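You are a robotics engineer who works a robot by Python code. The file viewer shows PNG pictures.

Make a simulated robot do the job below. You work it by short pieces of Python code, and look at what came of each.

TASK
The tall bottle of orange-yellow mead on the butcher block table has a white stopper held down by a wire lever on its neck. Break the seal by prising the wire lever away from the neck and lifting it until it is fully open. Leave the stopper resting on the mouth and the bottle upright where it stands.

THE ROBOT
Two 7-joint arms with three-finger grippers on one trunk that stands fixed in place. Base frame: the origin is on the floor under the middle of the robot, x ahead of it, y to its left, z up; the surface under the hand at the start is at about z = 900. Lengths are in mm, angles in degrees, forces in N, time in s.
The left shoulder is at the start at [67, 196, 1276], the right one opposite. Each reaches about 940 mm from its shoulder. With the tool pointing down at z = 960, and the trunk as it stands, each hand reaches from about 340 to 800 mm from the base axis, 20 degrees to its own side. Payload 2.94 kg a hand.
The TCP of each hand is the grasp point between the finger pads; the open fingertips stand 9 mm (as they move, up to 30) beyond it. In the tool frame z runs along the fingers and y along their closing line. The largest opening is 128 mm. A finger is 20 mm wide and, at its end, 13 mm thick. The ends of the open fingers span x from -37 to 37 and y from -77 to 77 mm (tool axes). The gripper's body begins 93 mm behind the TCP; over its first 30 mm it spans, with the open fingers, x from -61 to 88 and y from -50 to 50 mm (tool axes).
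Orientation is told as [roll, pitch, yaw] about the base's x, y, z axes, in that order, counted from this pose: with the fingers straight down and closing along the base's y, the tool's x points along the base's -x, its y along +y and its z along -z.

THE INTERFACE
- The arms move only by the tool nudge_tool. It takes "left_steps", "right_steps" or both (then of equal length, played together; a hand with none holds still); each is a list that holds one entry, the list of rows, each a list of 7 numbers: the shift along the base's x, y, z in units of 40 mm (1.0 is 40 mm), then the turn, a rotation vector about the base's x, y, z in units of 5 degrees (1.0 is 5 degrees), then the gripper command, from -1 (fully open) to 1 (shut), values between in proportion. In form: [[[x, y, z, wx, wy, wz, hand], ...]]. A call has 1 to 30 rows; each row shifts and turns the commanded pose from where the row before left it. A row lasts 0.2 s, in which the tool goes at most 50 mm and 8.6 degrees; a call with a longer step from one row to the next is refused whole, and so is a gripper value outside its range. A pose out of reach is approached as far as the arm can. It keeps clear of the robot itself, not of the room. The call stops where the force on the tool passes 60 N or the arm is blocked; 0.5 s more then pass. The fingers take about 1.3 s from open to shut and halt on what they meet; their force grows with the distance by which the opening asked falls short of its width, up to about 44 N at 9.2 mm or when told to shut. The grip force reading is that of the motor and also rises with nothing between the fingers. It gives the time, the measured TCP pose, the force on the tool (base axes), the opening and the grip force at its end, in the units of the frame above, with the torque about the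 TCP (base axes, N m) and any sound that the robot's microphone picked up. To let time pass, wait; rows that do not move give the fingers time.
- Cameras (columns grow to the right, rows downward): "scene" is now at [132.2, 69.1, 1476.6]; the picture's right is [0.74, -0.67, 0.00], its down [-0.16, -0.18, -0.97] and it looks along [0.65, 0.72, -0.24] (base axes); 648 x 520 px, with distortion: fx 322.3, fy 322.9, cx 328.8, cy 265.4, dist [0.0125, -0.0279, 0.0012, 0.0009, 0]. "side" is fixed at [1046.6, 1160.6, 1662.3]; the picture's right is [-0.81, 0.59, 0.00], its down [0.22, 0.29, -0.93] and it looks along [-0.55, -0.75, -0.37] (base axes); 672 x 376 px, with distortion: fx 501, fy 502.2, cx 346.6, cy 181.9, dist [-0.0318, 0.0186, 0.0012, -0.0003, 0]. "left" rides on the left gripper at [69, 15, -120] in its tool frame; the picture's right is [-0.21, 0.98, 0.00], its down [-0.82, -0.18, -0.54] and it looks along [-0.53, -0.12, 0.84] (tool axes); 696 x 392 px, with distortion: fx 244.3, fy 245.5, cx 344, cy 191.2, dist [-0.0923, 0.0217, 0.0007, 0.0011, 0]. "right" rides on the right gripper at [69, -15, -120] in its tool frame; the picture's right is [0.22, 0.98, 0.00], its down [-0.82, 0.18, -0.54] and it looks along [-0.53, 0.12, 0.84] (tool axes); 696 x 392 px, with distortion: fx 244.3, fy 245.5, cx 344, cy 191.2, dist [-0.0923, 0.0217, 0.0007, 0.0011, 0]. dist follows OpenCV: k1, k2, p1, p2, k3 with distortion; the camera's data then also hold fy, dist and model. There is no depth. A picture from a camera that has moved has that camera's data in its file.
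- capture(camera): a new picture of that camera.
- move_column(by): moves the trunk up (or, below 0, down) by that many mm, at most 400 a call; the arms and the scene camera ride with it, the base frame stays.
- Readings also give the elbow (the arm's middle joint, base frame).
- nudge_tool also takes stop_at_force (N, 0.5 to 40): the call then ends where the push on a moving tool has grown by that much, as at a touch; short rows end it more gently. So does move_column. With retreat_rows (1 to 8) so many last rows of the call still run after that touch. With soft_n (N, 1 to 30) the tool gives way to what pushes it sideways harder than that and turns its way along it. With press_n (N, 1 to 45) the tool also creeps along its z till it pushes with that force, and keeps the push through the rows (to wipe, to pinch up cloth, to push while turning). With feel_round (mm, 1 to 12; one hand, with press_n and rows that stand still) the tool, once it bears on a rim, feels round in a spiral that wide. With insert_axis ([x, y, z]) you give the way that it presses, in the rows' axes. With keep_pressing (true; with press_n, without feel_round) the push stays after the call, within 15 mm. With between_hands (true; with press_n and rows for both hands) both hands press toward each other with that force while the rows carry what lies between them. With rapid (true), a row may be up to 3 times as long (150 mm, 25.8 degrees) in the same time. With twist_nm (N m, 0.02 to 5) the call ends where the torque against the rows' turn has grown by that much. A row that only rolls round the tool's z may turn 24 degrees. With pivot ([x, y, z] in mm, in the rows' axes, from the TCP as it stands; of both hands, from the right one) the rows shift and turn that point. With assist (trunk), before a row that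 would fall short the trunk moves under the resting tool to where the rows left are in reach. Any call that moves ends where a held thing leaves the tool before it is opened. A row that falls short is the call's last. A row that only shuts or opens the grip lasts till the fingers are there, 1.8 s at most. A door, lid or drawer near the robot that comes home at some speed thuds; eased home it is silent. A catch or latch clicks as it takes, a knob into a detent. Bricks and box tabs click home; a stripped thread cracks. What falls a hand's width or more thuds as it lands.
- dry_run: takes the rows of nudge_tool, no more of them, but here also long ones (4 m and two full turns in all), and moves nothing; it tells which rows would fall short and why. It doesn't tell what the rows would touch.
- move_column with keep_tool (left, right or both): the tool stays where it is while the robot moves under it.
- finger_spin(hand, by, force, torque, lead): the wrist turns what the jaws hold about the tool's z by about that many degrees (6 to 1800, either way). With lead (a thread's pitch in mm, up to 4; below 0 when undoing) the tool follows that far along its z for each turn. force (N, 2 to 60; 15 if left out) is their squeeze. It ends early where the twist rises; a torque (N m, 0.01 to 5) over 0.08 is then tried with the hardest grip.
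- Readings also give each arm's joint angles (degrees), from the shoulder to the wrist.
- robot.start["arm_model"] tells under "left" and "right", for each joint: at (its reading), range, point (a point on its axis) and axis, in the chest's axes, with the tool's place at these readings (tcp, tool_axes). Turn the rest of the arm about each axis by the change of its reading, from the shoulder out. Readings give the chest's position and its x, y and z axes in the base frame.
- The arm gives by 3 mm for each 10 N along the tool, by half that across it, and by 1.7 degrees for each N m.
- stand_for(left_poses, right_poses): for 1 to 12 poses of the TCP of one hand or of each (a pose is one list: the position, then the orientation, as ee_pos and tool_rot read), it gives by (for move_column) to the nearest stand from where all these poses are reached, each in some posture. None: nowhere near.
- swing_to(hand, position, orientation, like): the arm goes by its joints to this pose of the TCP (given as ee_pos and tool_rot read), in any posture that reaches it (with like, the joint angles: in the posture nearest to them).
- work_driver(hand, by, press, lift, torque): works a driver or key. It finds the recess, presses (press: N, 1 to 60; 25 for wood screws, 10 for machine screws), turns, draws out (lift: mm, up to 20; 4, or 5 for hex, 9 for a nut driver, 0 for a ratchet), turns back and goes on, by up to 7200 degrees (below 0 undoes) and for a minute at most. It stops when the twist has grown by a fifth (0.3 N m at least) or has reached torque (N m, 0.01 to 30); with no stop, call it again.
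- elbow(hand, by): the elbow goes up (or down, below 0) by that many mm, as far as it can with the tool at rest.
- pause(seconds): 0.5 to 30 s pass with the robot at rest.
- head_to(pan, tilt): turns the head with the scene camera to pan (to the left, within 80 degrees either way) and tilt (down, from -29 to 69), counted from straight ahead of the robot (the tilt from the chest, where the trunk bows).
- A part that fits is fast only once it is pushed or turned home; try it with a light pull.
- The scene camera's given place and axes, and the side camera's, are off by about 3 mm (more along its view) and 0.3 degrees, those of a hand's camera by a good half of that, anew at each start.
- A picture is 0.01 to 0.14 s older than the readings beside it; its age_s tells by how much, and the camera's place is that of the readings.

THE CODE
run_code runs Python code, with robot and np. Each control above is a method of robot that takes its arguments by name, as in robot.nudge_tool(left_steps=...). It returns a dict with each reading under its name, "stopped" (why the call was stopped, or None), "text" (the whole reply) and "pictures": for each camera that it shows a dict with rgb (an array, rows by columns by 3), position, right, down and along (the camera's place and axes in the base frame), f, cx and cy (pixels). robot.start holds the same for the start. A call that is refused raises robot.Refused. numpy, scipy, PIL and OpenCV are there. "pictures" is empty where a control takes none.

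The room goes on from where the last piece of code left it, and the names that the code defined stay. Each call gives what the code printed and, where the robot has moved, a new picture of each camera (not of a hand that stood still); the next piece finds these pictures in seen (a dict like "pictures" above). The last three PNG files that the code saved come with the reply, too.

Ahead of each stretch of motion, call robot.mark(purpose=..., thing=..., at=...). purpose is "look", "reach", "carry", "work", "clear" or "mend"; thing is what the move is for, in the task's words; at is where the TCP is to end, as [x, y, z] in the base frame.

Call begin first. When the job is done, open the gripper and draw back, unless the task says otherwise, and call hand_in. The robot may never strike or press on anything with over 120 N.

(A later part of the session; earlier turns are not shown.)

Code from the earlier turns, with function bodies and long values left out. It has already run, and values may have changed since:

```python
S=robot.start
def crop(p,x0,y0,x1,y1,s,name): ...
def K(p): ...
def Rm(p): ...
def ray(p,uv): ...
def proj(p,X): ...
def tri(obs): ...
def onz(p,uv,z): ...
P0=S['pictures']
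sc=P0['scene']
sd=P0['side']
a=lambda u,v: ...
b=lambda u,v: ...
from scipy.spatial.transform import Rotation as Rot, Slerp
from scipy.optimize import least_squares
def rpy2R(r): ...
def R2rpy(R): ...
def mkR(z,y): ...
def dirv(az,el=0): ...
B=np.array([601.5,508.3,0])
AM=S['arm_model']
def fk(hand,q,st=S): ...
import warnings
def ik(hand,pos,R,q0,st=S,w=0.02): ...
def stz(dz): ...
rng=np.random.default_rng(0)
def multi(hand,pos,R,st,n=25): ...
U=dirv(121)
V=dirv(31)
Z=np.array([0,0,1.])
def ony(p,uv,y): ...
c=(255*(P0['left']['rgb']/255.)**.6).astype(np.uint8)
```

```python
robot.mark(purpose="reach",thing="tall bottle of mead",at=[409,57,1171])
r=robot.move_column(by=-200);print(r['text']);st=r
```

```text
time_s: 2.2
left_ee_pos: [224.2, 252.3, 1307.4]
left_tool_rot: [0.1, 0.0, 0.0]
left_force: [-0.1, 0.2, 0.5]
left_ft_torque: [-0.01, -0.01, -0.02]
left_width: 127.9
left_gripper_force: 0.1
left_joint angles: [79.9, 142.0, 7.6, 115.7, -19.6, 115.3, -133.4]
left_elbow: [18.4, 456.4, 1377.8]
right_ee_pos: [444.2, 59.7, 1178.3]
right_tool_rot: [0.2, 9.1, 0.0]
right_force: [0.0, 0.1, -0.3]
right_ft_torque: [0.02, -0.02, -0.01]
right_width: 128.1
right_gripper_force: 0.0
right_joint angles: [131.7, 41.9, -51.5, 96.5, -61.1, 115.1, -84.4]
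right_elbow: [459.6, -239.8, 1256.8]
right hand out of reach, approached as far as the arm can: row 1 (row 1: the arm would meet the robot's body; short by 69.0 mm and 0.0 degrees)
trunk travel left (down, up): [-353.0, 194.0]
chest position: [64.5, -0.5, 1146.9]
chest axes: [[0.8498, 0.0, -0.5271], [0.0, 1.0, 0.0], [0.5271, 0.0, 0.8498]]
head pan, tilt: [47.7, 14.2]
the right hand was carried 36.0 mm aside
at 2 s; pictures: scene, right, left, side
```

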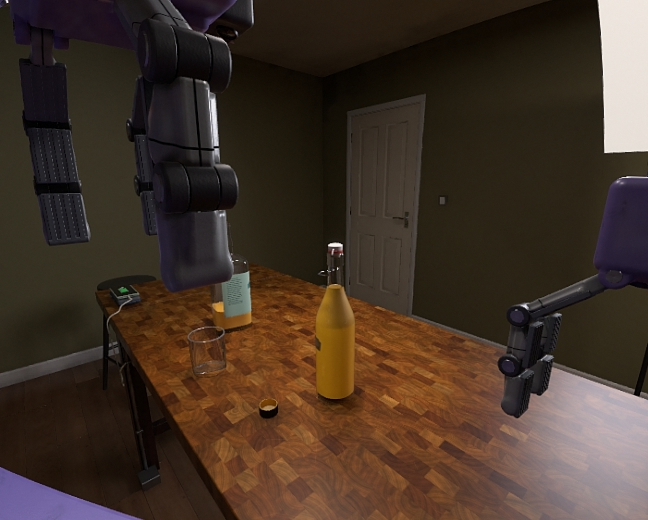

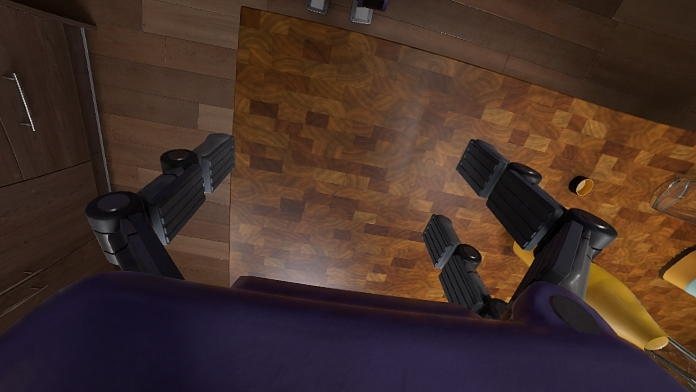

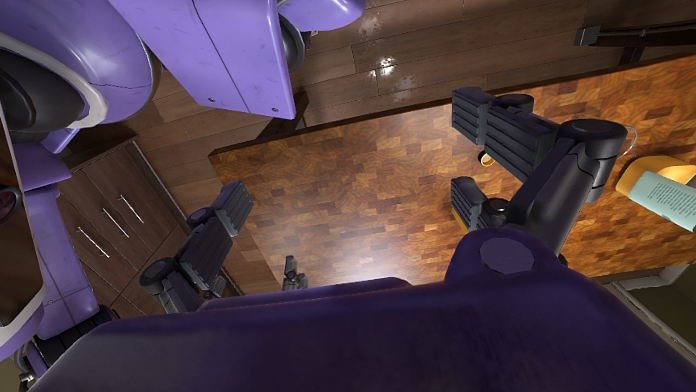

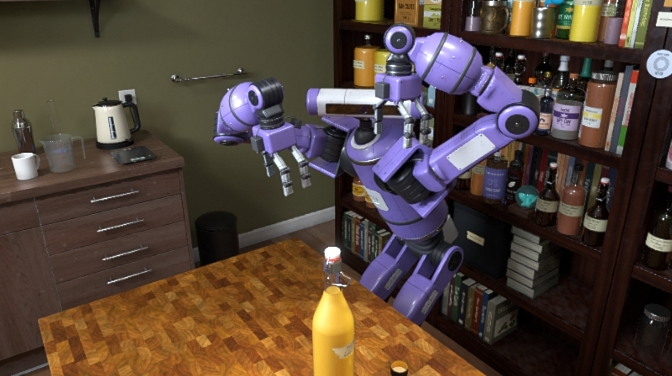

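```python
P1=dict(seen)
crop(P1['scene'],305,235,365,295,14,'a.png')
crop(P1['right'],596,292,696,392,8,'b.png')
for az in (54,60,66,72):
  for el,z in ((0,1030),(-10,1030),(-20,1030)):
    out=[]
    for sg in (1,-1):
        R=mkR(dirv(az,el),sg*dirv(az+90))
        out.append(robot.stand_for(right_poses=[list(B+[0,0,z])+list(R2rpy(R))])['text'])
    print(az,el,z,out)
for r in multi('right',B+[0,0,1020],mkR(dirv(64,-10),dirv(154)),st): print(r)
print()
for r in multi('right',B+[0,0,1020]-100*dirv(64,-10),mkR(dirv(64,-10),dirv(154)),st): print(r)
print()
for r in multi('left',B+U*45+Z*1220,mkR(V,dirv(121,75)),st): print(r)
```

```text
54 0 1030 ['by: -100.0', 'by: -200.0']
54 -10 1030 ['by: -100.0', 'by: -100.0']
54 -20 1030 ['by: 0.0', 'by: -100.0']
60 0 1030 ['by: -100.0', 'by: -200.0']
60 -10 1030 ['by: -100.0', 'by: -100.0']
60 -20 1030 ['by: -100.0', 'by: -100.0']
66 0 1030 ['by: -200.0', 'by: -100.0']
66 -10 1030 ['by: -100.0', 'by: -100.0']
66 -20 1030 ['by: -100.0', 'by: 0.0']
72 0 1030 ['by: -200.0', 'by: -200.0']
72 -10 1030 ['by: -100.0', 'by: -200.0']
72 -20 1030 ['by: -100.0', 'by: 0.0']
([311.0, 42.0, 947.0], [86.0, -23.0, -18.0, 62.0, 21.0, -36.0, -15.0])
([311.0, 42.0, 947.0], [86.0, -23.0, -18.0, 62.0, -159.0, 36.0, 165.0])
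([311.0, 42.0, 947.0], [86.0, -23.0, -18.0, 62.0, 21.0, -36.0, -15.0])
([311.0, 42.0, 947.0], [86.0, -23.0, -18.0, 62.0, 21.0, -36.0, -15.0])
([327.0, 29.0, 950.0], [88.0, -19.0, -24.0, 63.0, 22.0, -35.0, -8.0])
([336.0, 23.0, 952.0], [89.0, -17.0, -27.0, 63.0, 23.0, -34.0, -5.0])
([357.0, 8.0, 962.0], [92.0, -13.0, -34.0, 63.0, 23.0, -32.0, 5.0])
([421.0, -30.0, 1036.0], [107.0, -0.0, -62.0, 63.0, 18.0, -24.0, 47.0])
([438.0, -33.0, 1092.0], [117.0, 4.0, -77.0, 64.0, 8.0, -21.0, 76.0])
([439.0, -32.0, 1101.0], [118.0, 4.0, -80.0, 64.0, 6.0, -21.0, 82.0])
([426.0, -4.0, 1195.0], [136.0, 3.0, -107.0, 64.0, -15.0, -23.0, 135.0])
([337.0, 82.0, 1264.0], [157.0, -13.0, -145.0, 63.0, -23.0, -33.0, -166.0])

([259.0, 17.0, 882.0], [70.0, -23.0, -19.0, 90.0, -162.0, 54.0, 161.0])
([289.0, -9.0, 882.0], [73.0, -17.0, -25.0, 91.0, 19.0, -52.0, -10.0])
([266.0, 11.0, 882.0], [70.0, -21.0, -21.0, 91.0, 18.0, -54.0, -17.0])
([259.0, 17.0, 882.0], [70.0, -23.0, -19.0, 91.0, 18.0, -54.0, -19.0])
([259.0, 17.0, 882.0], [70.0, -23.0, -19.0, 91.0, 18.0, -54.0, -19.0])
([360.0, -66.0, 908.0], [82.0, -3.0, -38.0, 91.0, -160.0, 46.0, -168.0])
([399.0, -94.0, 941.0], [88.0, 5.0, -47.0, 92.0, 19.0, -42.0, 27.0])
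([429.0, -113.0, 981.0], [95.0, 11.0, -56.0, 92.0, 17.0, -39.0, 41.0])
([437.0, -118.0, 996.0], [98.0, 12.0, -59.0, 92.0, -164.0, 38.0, -134.0])
([437.0, -118.0, 996.0], [98.0, 12.0, -59.0, 92.0, -164.0, 38.0, -134.0])
([457.0, -127.0, 1043.0], [105.0, 16.0, -68.0, 92.0, 12.0, -36.0, 62.0])
([464.0, -128.0, 1069.0], [109.0, 18.0, -72.0, 92.0, 9.0, -35.0, 70.0])
([472.0, -125.0, 1122.0], [118.0, 20.0, -82.0, 92.0, 3.0, -34.0, 88.0])
([472.0, -121.0, 1148.0], [122.0, 20.0, -87.0, 92.0, -0.0, -34.0, 97.0])
([432.0, -59.0, 1283.0], [147.0, 15.0, -116.0, 92.0, 164.0, 38.0, -34.0])
([432.0, -59.0, 1283.0], [147.0, 15.0, -116.0, 92.0, 164.0, 38.0, -34.0])
([328.0, 45.0, 1345.0], [168.0, -3.0, -142.0, 91.0, -21.0, -48.0, -172.0])
([328.0, 45.0, 1345.0], [168.0, -3.0, -142.0, 91.0, -21.0, -48.0, -172.0])

([240.0, 449.0, 911.0], [48.0, 49.0, 43.0, 127.0, 13.0, -78.0, -57.0])
([438.0, 195.0, 980.0], [93.0, 15.0, 68.0, 129.0, -1.0, -85.0, -119.0])
([157.0, 524.0, 982.0], [30.0, 65.0, 41.0, 126.0, -164.0, 71.0, 146.0])
([141.0, 535.0, 1003.0], [25.0, 69.0, 42.0, 126.0, -164.0, 70.0, 151.0])
([97.0, 560.0, 1084.0], [7.0, 80.0, 48.0, 125.0, 16.0, -65.0, -11.0])
([75.0, 563.0, 1150.0], [-14.0, 87.0, 59.0, 125.0, 15.0, -62.0, 2.0])
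([73.0, 563.0, 1157.0], [-16.0, 88.0, 60.0, 124.0, 14.0, -62.0, 4.0])
([465.0, 100.0, 1201.0], [132.0, 10.0, 97.0, 129.0, -10.0, -80.0, -163.0])
([58.0, 528.0, 1274.0], [106.0, 131.0, -78.0, 129.0, 10.0, -55.0, 28.0])
([424.0, 112.0, 1337.0], [153.0, 16.0, 114.0, 129.0, -13.0, -75.0, 172.0])
([424.0, 112.0, 1337.0], [153.0, 16.0, 114.0, 129.0, -13.0, -75.0, 172.0])
([424.0, 112.0, 1337.0], [153.0, 16.0, 114.0, 129.0, -13.0, -75.0, 172.0])
([78.0, 469.0, 1376.0], [62.0, 140.0, -49.0, 128.0, 5.0, -52.0, 55.0])
([361.0, 160.0, 1430.0], [170.0, 26.0, 125.0, 128.0, -14.0, -69.0, 150.0])
at 2 s; pictures: scene, side, a.png, b.png
```

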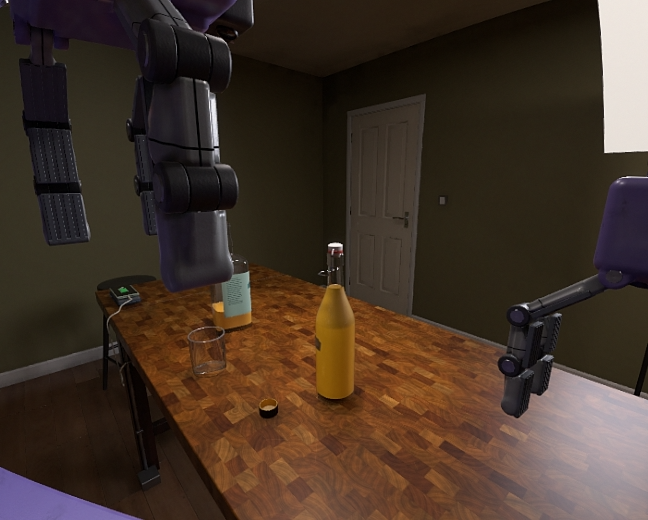

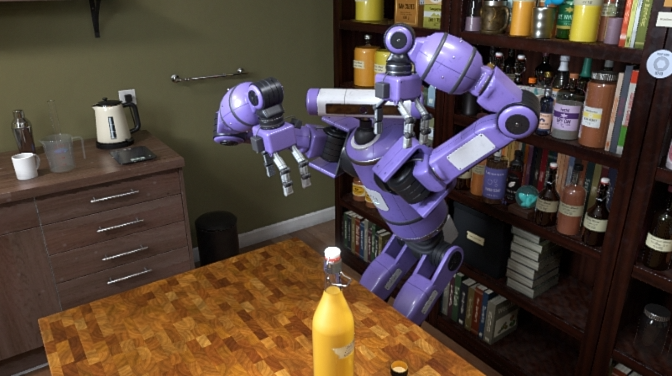

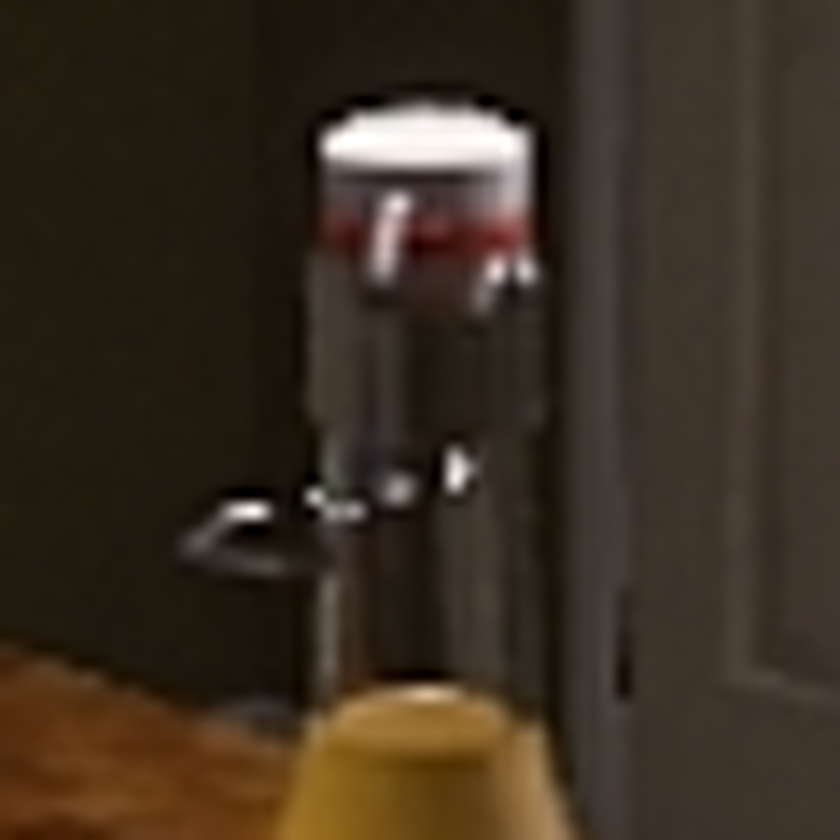

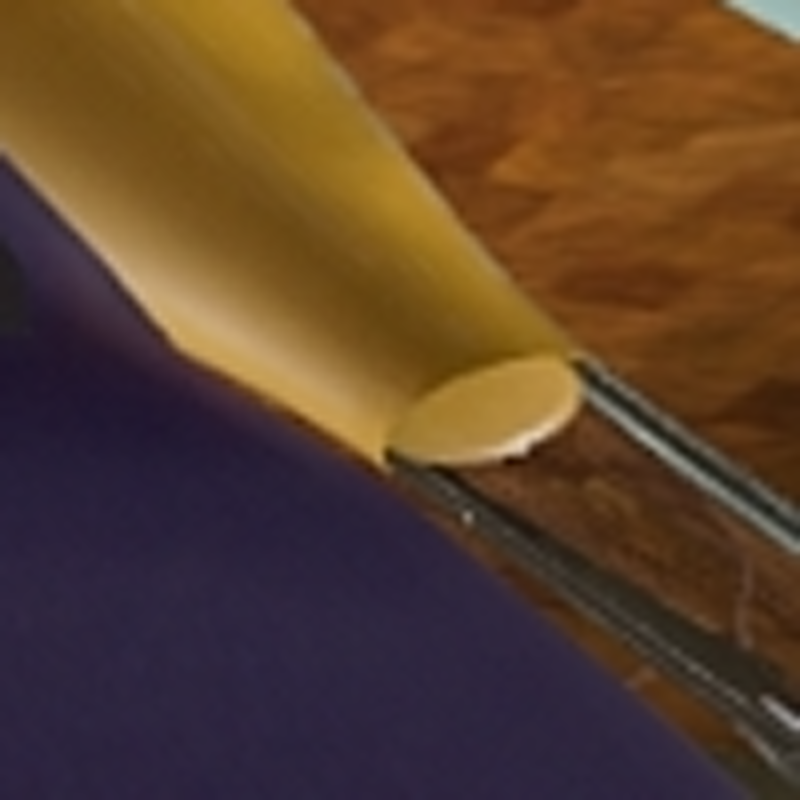

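```python
def pose(hand,s=None):
    s=s or st;return np.array(s[hand+'_ee_pos'],float),rpy2R(s[hand+'_tool_rot'])
def row(p0,Ra,p1,Rb,g): return [*map(float,(p1-p0)/40),*map(float,np.degrees(Rot.from_matrix(Rb@Ra.T).as_rotvec())/5),float(g)]
def rows(poses,g):
    gs=g if hasattr(g,'__len__') else [g]*(len(poses)-1)
    return [row(*poses[i],*poses[i+1],gs[i]) for i in range(len(poses)-1)]
def interp(A,Bb,n):
    rv=Rot.from_matrix(Bb[1]@A[1].T).as_rotvec()
    return [(A[0]+(Bb[0]-A[0])*t,Rot.from_rotvec(rv*t).as_matrix()@A[1]) for t in np.arange(1,n+1)/n]
a1=lambda u,v:(305+(u+.5)/14-.5,235+(v+.5)/14-.5)
print(tri([(sc,a(393,592)),(sd,b(396,625)),(P1['scene'],a1(420,722)),(P1['right'],(596+486/8-.44,292+410/8-.44))]))
for az,el in ((58,-10),(64,-10),(70,-10),(64,0),(70,0),(76,0)):
    R=mkR(dirv(az,el),dirv(az+90));G=B+[0,0,1020]
    ps=[pose('right')]+interp(pose('right'),(G-110*R[:,2],R),16);ps+=interp(ps[-1],(G+10*R[:,2],R),4)
    print(az,el,robot.dry_run(right_steps=[rows(ps,-1)])['text'])
```

```text
(array([ 600. ,  507.8, 1138.8]), [0.7, 1.5, 0.2, 1.7])
58 -10 right hand would fall short: row 15, 16 (row 15: joint 5 at its end (1 is at the shoulder); short by 6.0 mm and 2.0 degrees; another posture of the arm reaches the last pose; with assist the robot looks for a place from which the rows are in reach)
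64 -10 every row is in reach
70 -10 every row is in reach
64 0 right hand would fall short: row 14, 15, 16 (row 14: joint 5 at its end (1 is at the shoulder); short by 18.0 mm and 5.0 degrees; another posture of the arm reaches the last pose; with assist the robot looks for a place from which the rows are in reach)
70 0 every row is in reach
76 0 every row is in reach
at 2 s; pictures: scene, side
```

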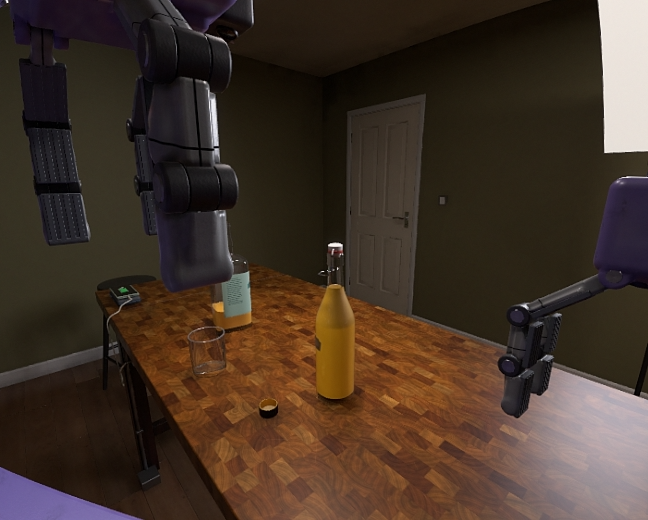

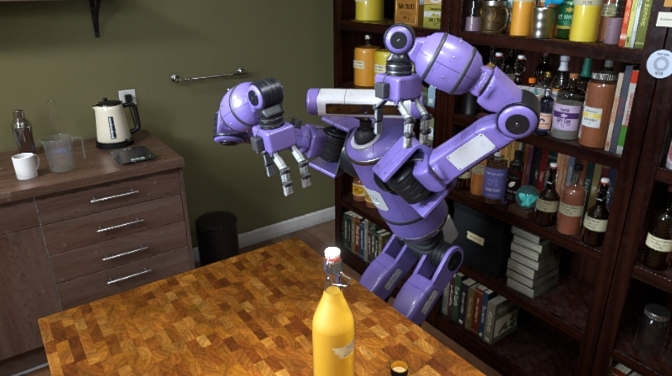

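```python
B=np.array([600.5,508.,0])
RG=mkR(dirv(73,-7),dirv(163));G=B+[0,0,1025]
def ease(n): 
    t=np.arange(1,n+1)/n;return .5*t+.5*(3*t*t-2*t**3)
def bez(pts,t):
    pts=[np.array(p,float) for p in pts]
    while len(pts)>1: pts=[(1-t)*x+t*y for x,y in zip(pts,pts[1:])]
    return pts[0]
def curve(A,Bb,ctrl,n,rk=1.):
    rv=Rot.from_matrix(Bb[1]@A[1].T).as_rotvec()
    return [(bez([A[0]]+ctrl+[Bb[0]],t),Rot.from_rotvec(rv*min(1,t*rk)).as_matrix()@A[1]) for t in ease(n)]
pre=G-95*RG[:,2]
ps=[pose('right')]+curve(pose('right'),(pre,RG),[pre-130*RG[:,2]+[0,0,20]],18)
q=st['right_joint angles']
for p,R in ps+interp(ps[-1],(G+8*RG[:,2],RG),3):
    q,e,ea=ik('right',p,R,q,st);pts=fk('right',q,st)[2];print(p.round(),q.round(),round(e,1),pts[3].round(),(p+R@[100,0,-100]).round())
rw=rows(ps,-1);print(np.max([np.linalg.norm(x[:3])*40 for x in rw]),np.max([np.linalg.norm(x[3:6])*5 for x in rw]))
print(robot.dry_run(right_steps=[rows(ps+interp(ps[-1],(G+8*RG[:,2],RG),3),-1)])['text'])
```

```text
[ 444.   60. 1178.] [132.  42. -52.  97. -61. 115. -84.] 0.0 [ 460. -241. 1259.] [ 361.   59. 1293.]
[ 450.   75. 1172.] [132.  41. -52.  97. -64. 113. -86.] 0.0 [ 462. -234. 1256.] [ 362.   68. 1282.]
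[ 457.   93. 1163.] [131.  39. -52.  98. -68. 110. -89.] 0.0 [ 464. -226. 1253.] [ 364.   79. 1269.]
[ 465.  115. 1154.] [131.  38. -52.  99. -73. 107. -92.] 0.0 [ 466. -218. 1247.] [ 366.   91. 1252.]
[ 474.  138. 1144.] [130.  37. -53. 100. -78. 103. -95.] 0.0 [ 468. -211. 1241.] [ 370.  104. 1232.]
[ 484.  163. 1133.] [129.  35. -54. 101. -84.  99. -98.] 0.0 [ 470. -204. 1233.] [ 375.  118. 1211.]
[ 493.  189. 1122.] [ 128.   34.  -55.  102.  -90.   94. -101.] 0.0 [ 473. -197. 1222.] [ 382.  132. 1187.]
[ 503.  215. 1111.] [ 126.   33.  -56.  103.  -97.   89. -104.] 0.0 [ 475. -192. 1210.] [ 390.  147. 1162.]
[ 513.  241. 1100.] [ 125.   32.  -58.  104. -104.   83. -106.] 0.0 [ 477. -187. 1196.] [ 400.  163. 1135.]
[ 522.  267. 1090.] [ 122.   30.  -59.  105. -111.   77. -109.] 0.0 [ 478. -183. 1180.] [ 413.  179. 1109.]
[ 531.  291. 1080.] [ 120.   29.  -61.  105. -118.   70. -112.] 0.0 [ 479. -180. 1163.] [ 426.  195. 1083.]
[ 539.  314. 1072.] [ 118.   28.  -62.  104. -125.   64. -115.] 0.0 [ 479. -176. 1144.] [ 442.  212. 1058.]
[ 546.  335. 1064.] [ 115.   27.  -64.  103. -132.   57. -117.] 0.0 [ 478. -173. 1125.] [ 458.  228. 1035.]
[ 552.  354. 1057.] [ 113.   26.  -65.  101. -138.   50. -120.] 0.0 [ 475. -169. 1106.] [ 474.  245. 1014.]
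[ 558.  371. 1051.] [ 110.   24.  -66.   99. -144.   43. -123.] 0.0 [ 473. -164. 1088.] [490. 261. 995.]
[ 563.  387. 1046.] [ 108.   23.  -66.   96. -148.   36. -125.] 0.0 [ 469. -159. 1073.] [505. 276. 980.]
[ 567.  399. 1042.] [ 107.   21.  -67.   92. -152.   30. -127.] 0.0 [ 466. -153. 1060.] [519. 290. 967.]
[ 570.  410. 1039.] [ 105.   20.  -67.   89. -155.   24. -129.] 0.0 [ 462. -147. 1049.] [531. 302. 957.]
[ 573.  418. 1037.] [ 105.   19.  -67.   86. -157.   19. -131.] 0.0 [ 459. -142. 1042.] [540. 311. 950.]
[ 583.  450. 1032.] [ 107.   14.  -68.   78. -156.   16. -131.] 0.0 [ 455. -108. 1049.] [550. 344. 945.]
[ 593.  483. 1028.] [ 110.    9.  -70.   68. -154.   12. -131.] 0.0 [ 447.  -72. 1060.] [560. 376. 941.]
[ 603.  516. 1024.] [ 114.    3.  -73.   57. -152.    7. -130.] 0.0 [ 434.  -32. 1076.] [570. 409. 937.]
30.034760655613916 7.764973800989747
every row is in reach
at 2 s; pictures: scene, side
```

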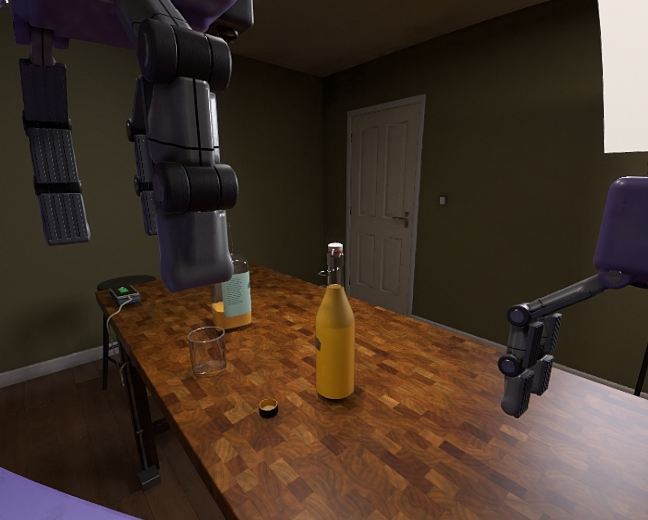

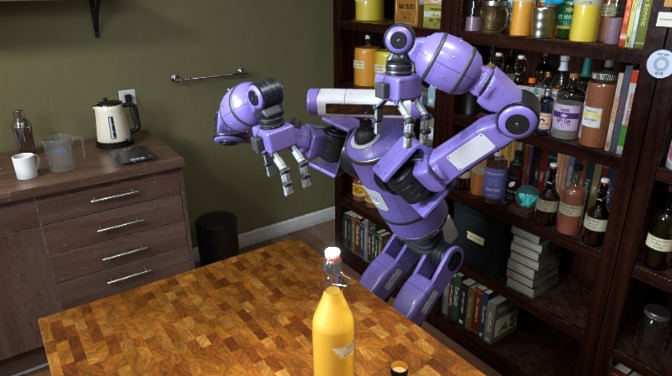

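```python
robot.mark(purpose="reach",thing="tall bottle of mead",at=[float(x) for x in G])
st=robot.nudge_tool(right_steps=[rw]);print(st['text'])
```

```text
time_s: 6.2
left_ee_pos: [224.5, 252.8, 1308.1]
left_tool_rot: [0.1, 0.1, 0.0]
left_force: [-0.4, -0.7, 0.1]
left_ft_torque: [0.0, -0.03, -0.03]
left_width: 127.9
left_gripper_force: 0.1
left_joint angles: [79.7, 142.0, 7.8, 115.5, -19.6, 115.4, -133.4]
left_elbow: [15.3, 457.5, 1373.8]
right_ee_pos: [575.2, 414.9, 1035.9]
right_tool_rot: [-0.3, -82.4, 73.0]
right_force: [0.4, -0.7, 1.0]
right_ft_torque: [0.01, -0.01, 0.0]
right_width: 128.1
right_gripper_force: 0.1
right_joint angles: [103.8, 18.5, -65.7, 86.6, -153.7, 20.5, -135.2]
right_elbow: [456.9, -142.5, 1032.2]
right joints allow a turn about the tool's z of: [170.0, -50.0]
trunk travel left (down, up): [-353.0, 194.0]
chest position: [64.6, -0.9, 1146.2]
chest axes: [[0.8491, 0.0, -0.5283], [0.0, 1.0, 0.0], [0.5283, 0.0, 0.8491]]
head pan, tilt: [47.7, 14.2]
at 6 s; pictures: scene, right, side
```

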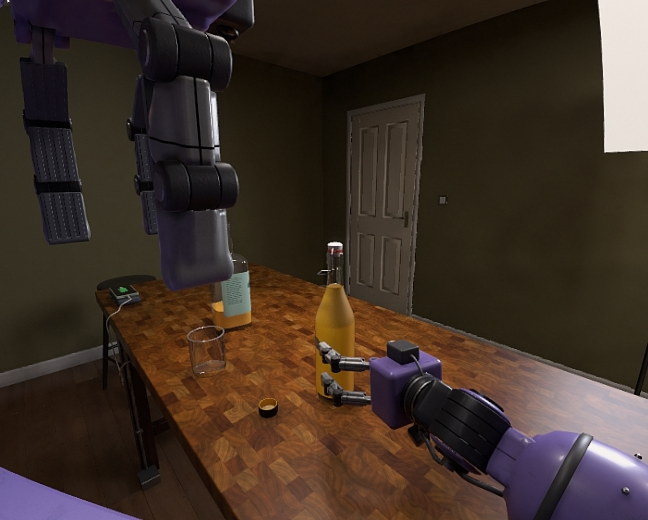

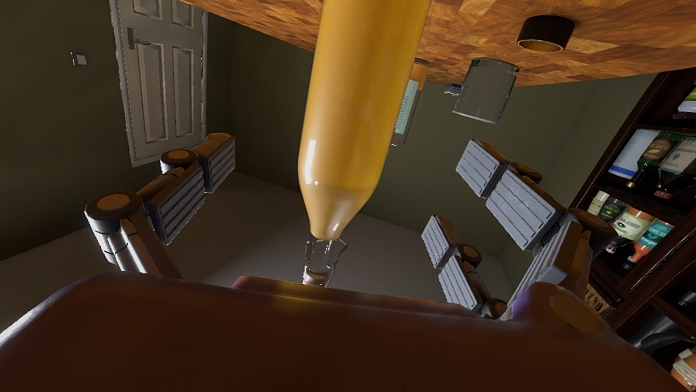

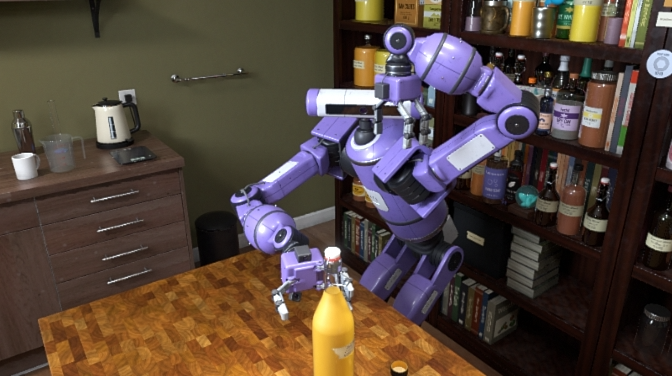

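```python
P2=dict(seen);p=P2['right'];im=p['rgb'].astype(float)
crop((255*(p['rgb']/255.)**.6).astype(np.uint8),290,225,360,295,12,'a.png')
E=[]
for v in range(70,175,8):
    s=im[v,:,0]
    g=np.diff(s)
    i=285+np.argmax(g[285:325]>25); i=i-1+np.argmax(g[i-1:i+3]);w=g[i-1:i+2].clip(0);ul=(w*(np.arange(i-1,i+2)+.5)).sum()/w.sum()
    j=370+np.argmax(g[370:420]<-18); j=j-1+np.argmin(g[j-1:j+3]);w=(-g[j-1:j+2]).clip(0);ur=(w*(np.arange(j-1,j+2)+.5)).sum()/w.sum()
    o,dl=ray(p,(ul,v));o,dr=ray(p,(ur,v))
    al,ar=np.degrees(np.arctan2(dl[1],dl[0])),np.degrees(np.arctan2(dr[1],dr[0]));E.append((al,ar));print(v,round(ul,1),round(ur,1),round(al,2),round(ar,2))
al,ar=np.median(E,0);d=np.linalg.norm((B-o)[:2]);print(o,al,ar,d,d*np.sin(np.radians(ar-al)/2),o+d*dirv((al+ar)/2))
pr,Rr=pose('right');print(Rr.T@(o+d*dirv((al+ar)/2)-pr),Rr.T@(o-pr),Rr.T@(G-pr), pre)
```

```text
70 311.5 nan 67.1 nan
78 310.2 408.1 67.11 87.59
86 308.9 405.2 67.1 87.46
94 307.6 402.8 67.09 87.44
102 306.4 400.2 67.1 87.39
110 305.2 398.1 67.12 87.44
118 303.8 396.1 67.09 87.5
126 302.6 393.3 67.09 87.39
134 301.4 392.1 67.1 87.65
142 300.3 389.7 67.12 87.63
150 298.9 387.5 67.07 87.67
158 297.9 385.1 67.11 87.66
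166 297.5 382.7 67.3 87.65
174 297.7 380.3 67.65 87.65
[551.7 290.6 983.7] 67.10385558002008 nan 222.809784345302 nan [  nan   nan 983.7]
[nan nan nan] [  68.3712925   -14.4848867  -117.65685028] [-1.94909901  3.53326542 97.00632479] [ 572.93172101  417.82822249 1036.57758762]
at 6 s; pictures: a.png
```

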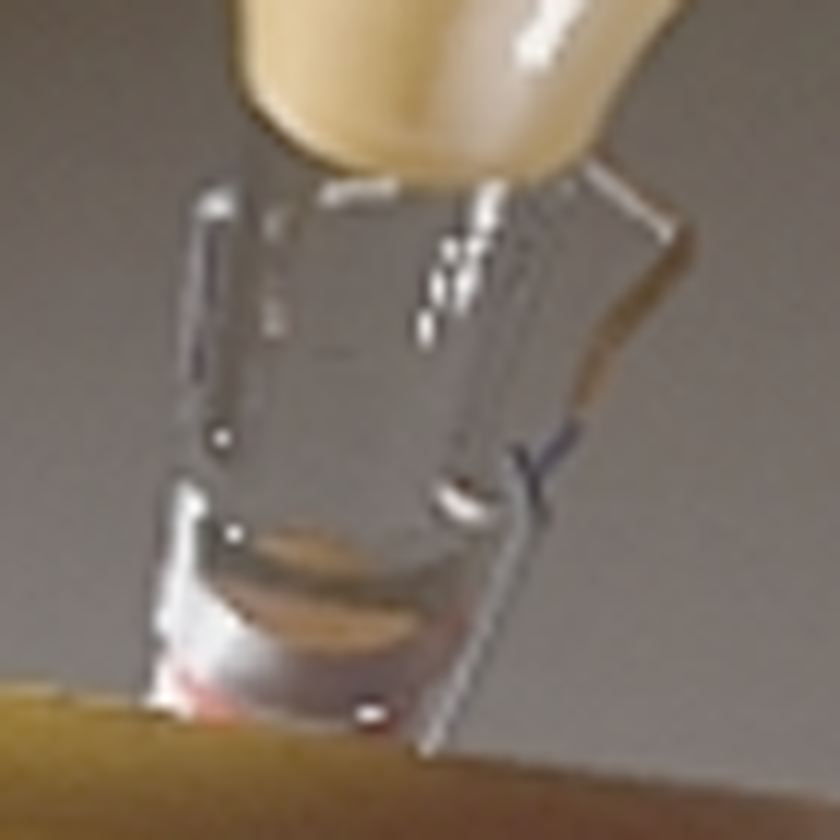

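```python
def gw(w): return 1-2*w/128
def brief(s,h): print(s['stopped'],{k[len(h)+1:]:np.round(v,2).tolist() for k,v in s.items() if k.startswith(h+'_')})
A=pose('right');ps=[A]+curve(A,(G-4*RG[:,2],RG),[],7)
st=robot.nudge_tool(right_steps=[rows(ps,[-1,-1,-1,gw(122),gw(114),gw(106),gw(98)])]);print(st['text'])
pr,Rr=pose('right');print(Rr.T@(G-pr),Rr.round(3))
```

```text
time_s: 7.9
left_ee_pos: [224.6, 253.0, 1307.9]
left_tool_rot: [0.2, 0.1, 0.0]
left_force: [-0.1, -0.2, -0.6]
left_ft_torque: [-0.03, -0.01, -0.01]
left_width: 127.9
left_gripper_force: 0.1
left_joint angles: [79.8, 141.9, 7.6, 115.9, -19.7, 115.2, -133.3]
left_elbow: [19.4, 455.3, 1377.2]
right_ee_pos: [597.5, 506.3, 1024.2]
right_tool_rot: [1.4, -83.1, 71.8]
right_force: [-0.2, 0.3, 0.0]
right_ft_torque: [0.0, 0.0, 0.0]
right_width: 97.8
right_gripper_force: 0.0
right_joint angles: [110.8, 4.0, -69.3, 60.9, -146.2, 9.2, -140.6]
right_elbow: [436.1, -46.6, 1061.2]
right joints allow a turn about the tool's z of: [140.0, -50.0]
trunk travel left (down, up): [-353.0, 194.0]
chest position: [64.3, 1.7, 1146.4]
chest axes: [[0.8498, -0.0001, -0.5271], [0.0, 1.0, -0.0002], [0.5271, 0.0001, 0.8498]]
head pan, tilt: [47.7, 14.2]
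[-1.10078995 -2.3778047   2.37998032] [[-0.038 -0.957  0.287]
 [-0.114  0.289  0.95 ]
 [-0.993  0.003 -0.12 ]]
at 8 s; pictures: scene, right, side
```

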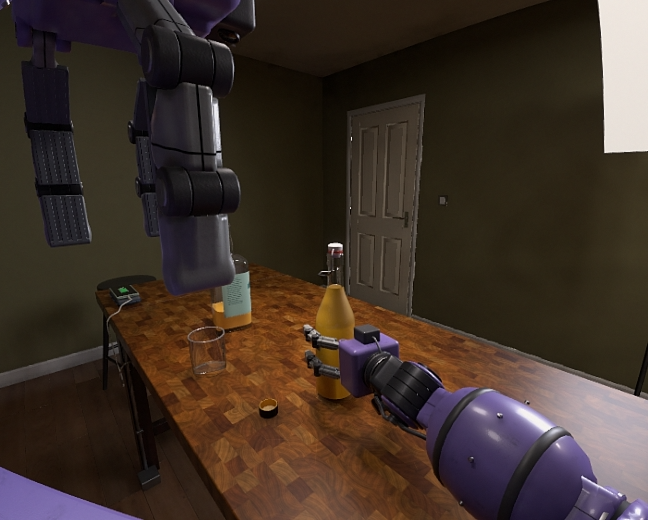

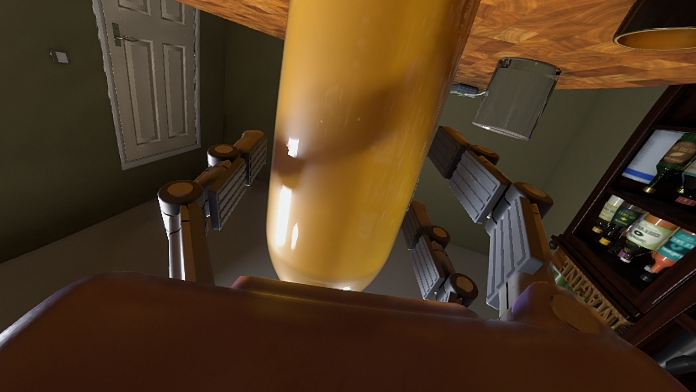

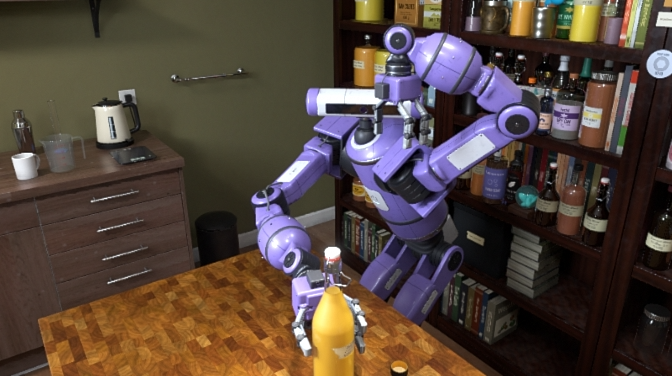

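```python
P3=dict(seen)
RL=mkR(V,Z)
work=B+U*32+V*8+Z*1216
preL=work+U*40-V*25
H=B+Z*1179
def arc(P,R,ang,H=H,ax=V):
    Q=Rot.from_rotvec(ax*np.radians(ang)).as_matrix();return H+Q@(P-H),Q@R
q0=np.array(st['left_joint angles'])
for like in ([62,140,-49,128,5,-52,55],[90,130,-65,128,8,-55,35],[20,110,10,128,8,-55,35],[-14,87,59,125,15,-62,2],[40,100,0,125,15,-62,2]):
    q1,e,ea=ik('left',preL,RL,like,st)
    print(q1.round(),round(e,1),fk('left',q1,st)[2][3].round())
    print('  path',[fk('left',q0+(q1-q0)*t,st)[0].round().tolist() for t in np.linspace(0,1,11)])
    q=q1
    for an in (0,30,60,90,110):
        q,e,ea=ik('left',*arc(work+Z*10,RL,an),q,st);print('   ',an,q.round(),round(e,1),fk('left',q,st)[2][3].round())
ps=[pose('left')]+interp(pose('left'),(preL,RL),18)+[(work,RL)]+[arc(work+Z*10,RL,an) for an in (0,20,40,60,80,100)]
print(robot.dry_run(left_steps=[rows(ps,-1)])['text'])
print(robot.stand_for(left_poses=[list(p)+list(R2rpy(R)) for p,R in ps[18:]])['text'])
```

```text
[ 60. 147. -54. 130.  -2. -50.  50.] 0.0 [  62.  445. 1400.]
  path [[225.0, 254.0, 1306.0], [279.0, 215.0, 1288.0], [337.0, 187.0, 1278.0], [397.0, 174.0, 1273.0], [458.0, 180.0, 1270.0], [515.0, 208.0, 1267.0], [562.0, 256.0, 1261.0], [594.0, 322.0, 1251.0], [604.0, 400.0, 1239.0], [589.0, 483.0, 1226.0], [549.0, 561.0, 1216.0]]
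    0 [ 53. 142. -41. 126.   6. -52.  44.] 0.0 [  97.  454. 1394.]
    30 [ 43. 147. -32. 126.  10. -53.  18.] 0.0 [ 120.  423. 1420.]
    60 [ 37. 147. -25. 126.  14. -57. -12.] 0.0 [ 143.  417. 1422.]
    90 [ 29. 147. -19. 126.  14. -61. -40.] 0.0 [ 170.  411. 1420.]
    110 [ 25. 147. -16. 126.  13. -64. -58.] 0.0 [ 188.  408. 1417.]
[ 86. 139. -67. 131.   4. -51.  28.] 0.0 [  32.  499. 1328.]
  path [[225.0, 254.0, 1306.0], [275.0, 215.0, 1292.0], [328.0, 186.0, 1290.0], [385.0, 172.0, 1296.0], [443.0, 177.0, 1306.0], [499.0, 205.0, 1315.0], [547.0, 254.0, 1316.0], [580.0, 321.0, 1306.0], [594.0, 400.0, 1285.0], [584.0, 483.0, 1254.0], [549.0, 561.0, 1216.0]]
    0 [ 85. 131. -60. 128.  11. -55.  20.] 0.0 [  75.  516. 1310.]
    30 [ 77. 129. -49. 127.  15. -59. -11.] 0.0 [  97.  514. 1317.]
    60 [ 68. 125. -38. 127.  16. -64. -42.] 0.0 [ 124.  517. 1311.]
    90 [ 61. 120. -31. 128.  14. -69. -73.] 0.0 [ 150.  524. 1290.]
    110 [ 58. 116. -29. 128.  12. -72. -94.] 0.0 [ 163.  529. 1274.]
[ -8.  79.  59. 128.  17. -61. -22.] 0.0 [  52.  563. 1104.]
  path [[225.0, 254.0, 1306.0], [276.0, 183.0, 1290.0], [314.0, 118.0, 1294.0], [350.0, 70.0, 1318.0], [394.0, 52.0, 1354.0], [450.0, 69.0, 1389.0], [512.0, 125.0, 1408.0], [568.0, 214.0, 1400.0], [602.0, 327.0, 1360.0], [599.0, 448.0, 1295.0], [549.0, 561.0, 1216.0]]
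    0 [ -6.  88.  53. 124.  15. -64. -15.] 0.0 [  95.  565. 1144.]
    30 [-11.  95.  56. 123.  16. -67. -39.] 0.0 [ 114.  561. 1182.]
    60 [-15. 101.  57. 123.  15. -70. -63.] 0.0 [ 135.  554. 1209.]
    90 [-19. 105.  55. 123.  12. -72. -86.] 0.0 [ 154.  546. 1226.]
    110 [ -21.  107.   54.  124.   10.  -73. -102.] 0.0 [ 163.  543. 1232.]
[-21.  83.  65. 127.  15. -59. -13.] 0.0 [  40.  564. 1144.]
  path [[225.0, 254.0, 1306.0], [277.0, 183.0, 1288.0], [317.0, 118.0, 1287.0], [355.0, 69.0, 1305.0], [401.0, 49.0, 1335.0], [458.0, 64.0, 1365.0], [522.0, 118.0, 1381.0], [578.0, 206.0, 1372.0], [611.0, 319.0, 1336.0], [603.0, 443.0, 1279.0], [549.0, 561.0, 1216.0]]
    0 [-19.  92.  62. 123.  15. -63.  -8.] 0.0 [  87.  563. 1177.]
    30 [-24.  97.  66. 123.  15. -66. -35.] 0.0 [ 109.  558. 1203.]
    60 [-27. 102.  67. 123.  14. -69. -60.] 0.0 [ 133.  552. 1222.]
    90 [-30. 106.  66. 123.  12. -72. -85.] 0.0 [ 153.  545. 1233.]
    110 [ -32.  108.   65.  123.    9.  -73. -101.] 0.0 [ 163.  541. 1236.]
[  9.  72.  52. 128.  19. -65. -35.] 0.0 [  81.  553. 1039.]
  path [[225.0, 254.0, 1306.0], [274.0, 183.0, 1294.0], [309.0, 117.0, 1305.0], [342.0, 71.0, 1338.0], [381.0, 56.0, 1384.0], [433.0, 80.0, 1428.0], [492.0, 141.0, 1453.0], [548.0, 233.0, 1445.0], [586.0, 345.0, 1398.0], [589.0, 460.0, 1318.0], [549.0, 561.0, 1216.0]]
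    0 [ 15.  80.  42. 125.  16. -68. -29.] 0.0 [ 120.  559. 1075.]
    30 [  8.  90.  43. 124.  16. -69. -47.] 0.0 [ 127.  563. 1137.]
    60 [  2.  98.  42. 124.  15. -71. -67.] 0.0 [ 141.  558. 1183.]
    90 [ -2. 104.  41. 124.  13. -73. -88.] 0.0 [ 156.  549. 1213.]
    110 [  -5.  106.   39.  124.   10.  -73. -103.] 0.0 [ 164.  545. 1224.]
left hand would fall short: row 11, 18, 19, 20, 21, 22, 23, 24, 25 (row 11: the arm would meet the robot's body; short by 23.0 mm and 5.0 degrees; another posture of the arm reaches the last pose; with assist the robot looks for a place from which the rows are in reach)
by: 0.0
at 8 s; pictures: scene, side
```

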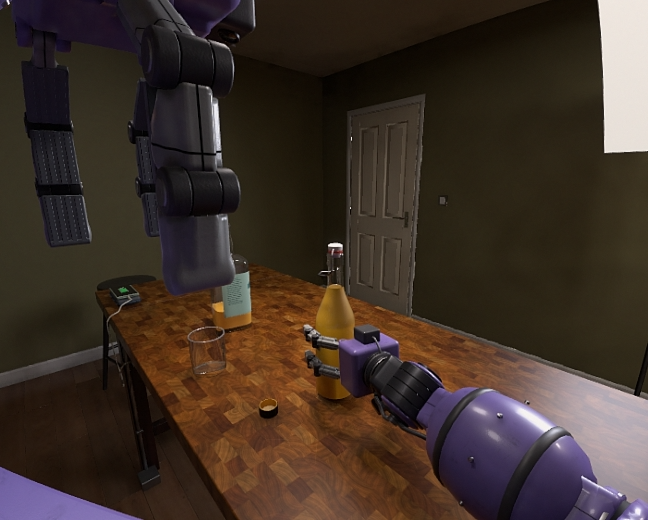

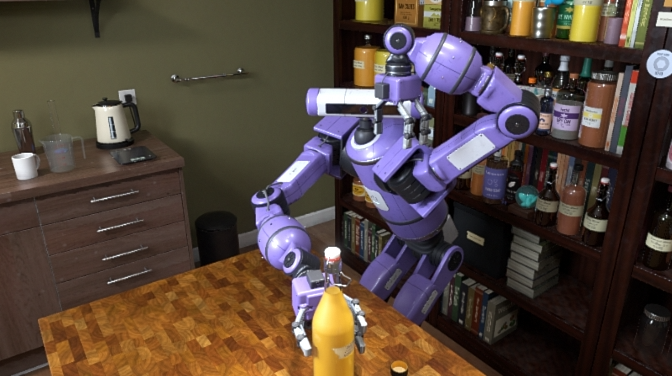

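```python
q1,e,ea=ik('left',preL,RL,[80,138,-60,130,5,-52,35],st);print(q1.round())
tips=np.array([[0,-77,9],[37,77,9],[-37,77,9],[0,-95,-45],[88,50,-93],[88,-50,-93],[-61,50,-93],[-61,-50,-93]])
def clear(p,R):
    X=p+tips@R.T;dz=np.maximum(X[:,2]-1222,0);return np.min(np.hypot(np.linalg.norm(X[:,:2]-B[:2],axis=1),dz))
ts=np.linspace(0,1,25);rg=np.array(AM['left']['range'],float)
def qp(c,t): return q0+(q1-q0)*t+c[:7]*np.sin(np.pi*t)+c[7:]*np.sin(2*np.pi*t)
def cost(c):
    Q=np.array([qp(c,t) for t in ts]);F=[fk('left',q,st) for q in Q]
    P=np.array([f[0] for f in F])
    dr=[np.degrees(Rot.from_matrix(F[i+1][1]@F[i][1].T).magnitude()) for i in range(len(F)-1)]
    cl=np.array([max(0,min(140,70+400*(1-t))-clear(f[0],f[1])) for f,t in zip(F,ts)])
    lim=np.maximum(Q-np.minimum(rg[:,1]-3,[999,143,999,133,999,116,999]),0)+np.maximum(rg[:,0]+3-Q,0)
    return np.r_[np.diff(P,axis=0).ravel(),4*np.array(dr),3*cl,5*lim[1:].ravel(),1.5*np.diff(Q,axis=0).ravel()]
c=least_squares(cost,np.zeros(14)).x
n=24
Q=[qp(c,t) for t in np.linspace(0,1,n+1)];F=[fk('left',q,st) for q in Q]
for q,f in zip(Q,F): print(q.round(),f[0].round(),f[1][:,2].round(2),f[2][3].round(),f[2][5].round(),round(clear(f[0],f[1])))
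psL=[pose('left')]+[(f[0],Rot.from_matrix(f[1]).as_matrix()) for f in F[1:-1]]+[(preL,RL)]
rw=rows(psL,-1);print(np.max([np.linalg.norm(x[:3])*40 for x in rw]),np.max([np.linalg.norm(x[3:6])*5 for x in rw]))
print(robot.dry_run(left_steps=[rows(psL+[(work,RL)]+[arc(work+Z*10,RL,an) for an in (0,30,60,100)],-1)])['text'])
```

```text
[ 79. 140. -63. 131.   3. -50.  34.]
[  80.  142.    8.  116.  -20.  115. -133.] [ 225.  254. 1306.] [-0.  0. -1.] [  17.  459. 1375.] [ 225.  253. 1544.] 389
[  77.  140.    4.  113.  -18.  111. -126.] [ 255.  247. 1307.] [-0.03 -0.14 -0.99] [  34.  464. 1375.] [ 262.  280. 1543.] 374
[  74.  138.    1.  110.  -17.  106. -119.] [ 287.  242. 1308.] [-0.04 -0.27 -0.96] [  49.  469. 1373.] [ 296.  308. 1537.] 357
[  72.  137.   -2.  107.  -15.  102. -112.] [ 318.  241. 1307.] [-0.04 -0.39 -0.92] [  61.  474. 1370.] [ 327.  334. 1525.] 331
[  71.  136.   -6.  105.  -14.   97. -105.] [ 347.  240. 1304.] [-0.02 -0.5  -0.87] [  71.  478. 1367.] [ 352.  358. 1511.] 310
[ 70. 135.  -9. 104. -12.  93. -98.] [ 372.  241. 1299.] [ 0.   -0.58 -0.82] [  77.  481. 1364.] [ 371.  379. 1494.] 288
[ 70. 135. -13. 104. -10.  88. -91.] [ 392.  241. 1294.] [ 0.03 -0.65 -0.76] [  80.  483. 1361.] [ 384.  394. 1476.] 261
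[ 70. 135. -18. 105.  -7.  83. -84.] [ 408.  239. 1289.] [ 0.07 -0.7  -0.71] [  78.  485. 1359.] [ 391.  405. 1458.] 240
[ 72. 135. -22. 106.  -5.  79. -77.] [ 419.  236. 1284.] [ 0.11 -0.74 -0.66] [  73.  485. 1358.] [ 392.  412. 1441.] 229
[ 74. 136. -26. 109.  -2.  74. -70.] [ 426.  230. 1279.] [ 0.16 -0.77 -0.61] [  65.  485. 1357.] [ 388.  415. 1425.] 226
[ 77. 137. -31. 112.   1.  69. -63.] [ 429.  224. 1275.] [ 0.21 -0.8  -0.56] [  54.  485. 1355.] [ 380.  415. 1409.] 231
[ 81. 139. -35. 116.   4.  63. -55.] [ 431.  218. 1271.] [ 0.26 -0.82 -0.51] [  41.  484. 1353.] [ 368.  413. 1393.] 242
[ 84. 141. -40. 120.   6.  57. -48.] [ 433.  212. 1268.] [ 0.33 -0.83 -0.46] [  26.  483. 1349.] [ 355.  409. 1377.] 239
[ 87. 142. -44. 125.   8.  51. -41.] [ 435.  209. 1263.] [ 0.4  -0.82 -0.41] [  12.  481. 1345.] [ 340.  405. 1360.] 240
[ 90. 144. -48. 129.  10.  44. -34.] [ 440.  209. 1259.] [ 0.48 -0.8  -0.36] [-1.000e+00  4.800e+02  1.339e+03] [ 327.  400. 1344.] 243
[ 93. 145. -51. 132.  12.  37. -27.] [ 449.  213. 1253.] [ 0.56 -0.77 -0.31] [ -12.  480. 1334.] [ 315.  395. 1328.] 227
[ 95. 146. -54. 135.  13.  29. -20.] [ 461.  224. 1247.] [ 0.65 -0.7  -0.28] [ -20.  479. 1330.] [ 306.  392. 1313.] 207
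[ 96. 147. -57. 137.  14.  21. -13.] [ 477.  242. 1239.] [ 0.74 -0.62 -0.25] [ -25.  478. 1327.] [ 300.  389. 1299.] 188
[ 96. 147. -59. 139.  13.  12.  -6.] [ 495.  268. 1232.] [ 0.83 -0.51 -0.23] [ -26.  478. 1327.] [ 297.  389. 1287.] 170
[ 95. 147. -60. 139.  13.   2.   1.] [ 514.  304. 1224.] [ 0.9  -0.37 -0.22] [ -23.  479. 1328.] [ 299.  391. 1276.] 157
[ 93. 146. -61. 139.  11.  -8.   8.] [ 532.  348. 1217.] [ 0.96 -0.2  -0.2 ] [ -16.  479. 1332.] [ 304.  396. 1265.] 150
[ 90. 145. -62. 138.  10. -18.  14.] [ 546.  399. 1212.] [ 0.98 -0.02 -0.18] [  -6.  481. 1336.] [ 312.  404. 1255.] 114
[ 87. 144. -63. 136.   8. -29.  21.] [ 555.  453. 1210.] [ 0.98  0.17 -0.14] [   7.  482. 1341.] [ 323.  414. 1243.] 68
[ 83. 142. -63. 134.   5. -39.  27.] [ 556.  509. 1211.] [ 0.93  0.35 -0.08] [  22.  484. 1345.] [ 334.  425. 1230.] 44
[ 79. 140. -63. 131.   3. -50.  34.] [ 549.  561. 1216.] [ 0.86  0.52 -0.  ] [  38.  486. 1348.] [ 345.  438. 1216.] 72
55.576419353595696 12.7486033114642
left hand would fall short: row 16, 17, 18, 19, 20, 21, 22, 23, 24, 25, 26, 27, 28, 29 (row 16: the arm would meet the robot's body; short by 9.0 mm and 6.0 degrees; another posture of the arm reaches the last pose; with assist the robot looks for a place from which the rows are in reach)
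at 8 s; pictures: scene, side
```

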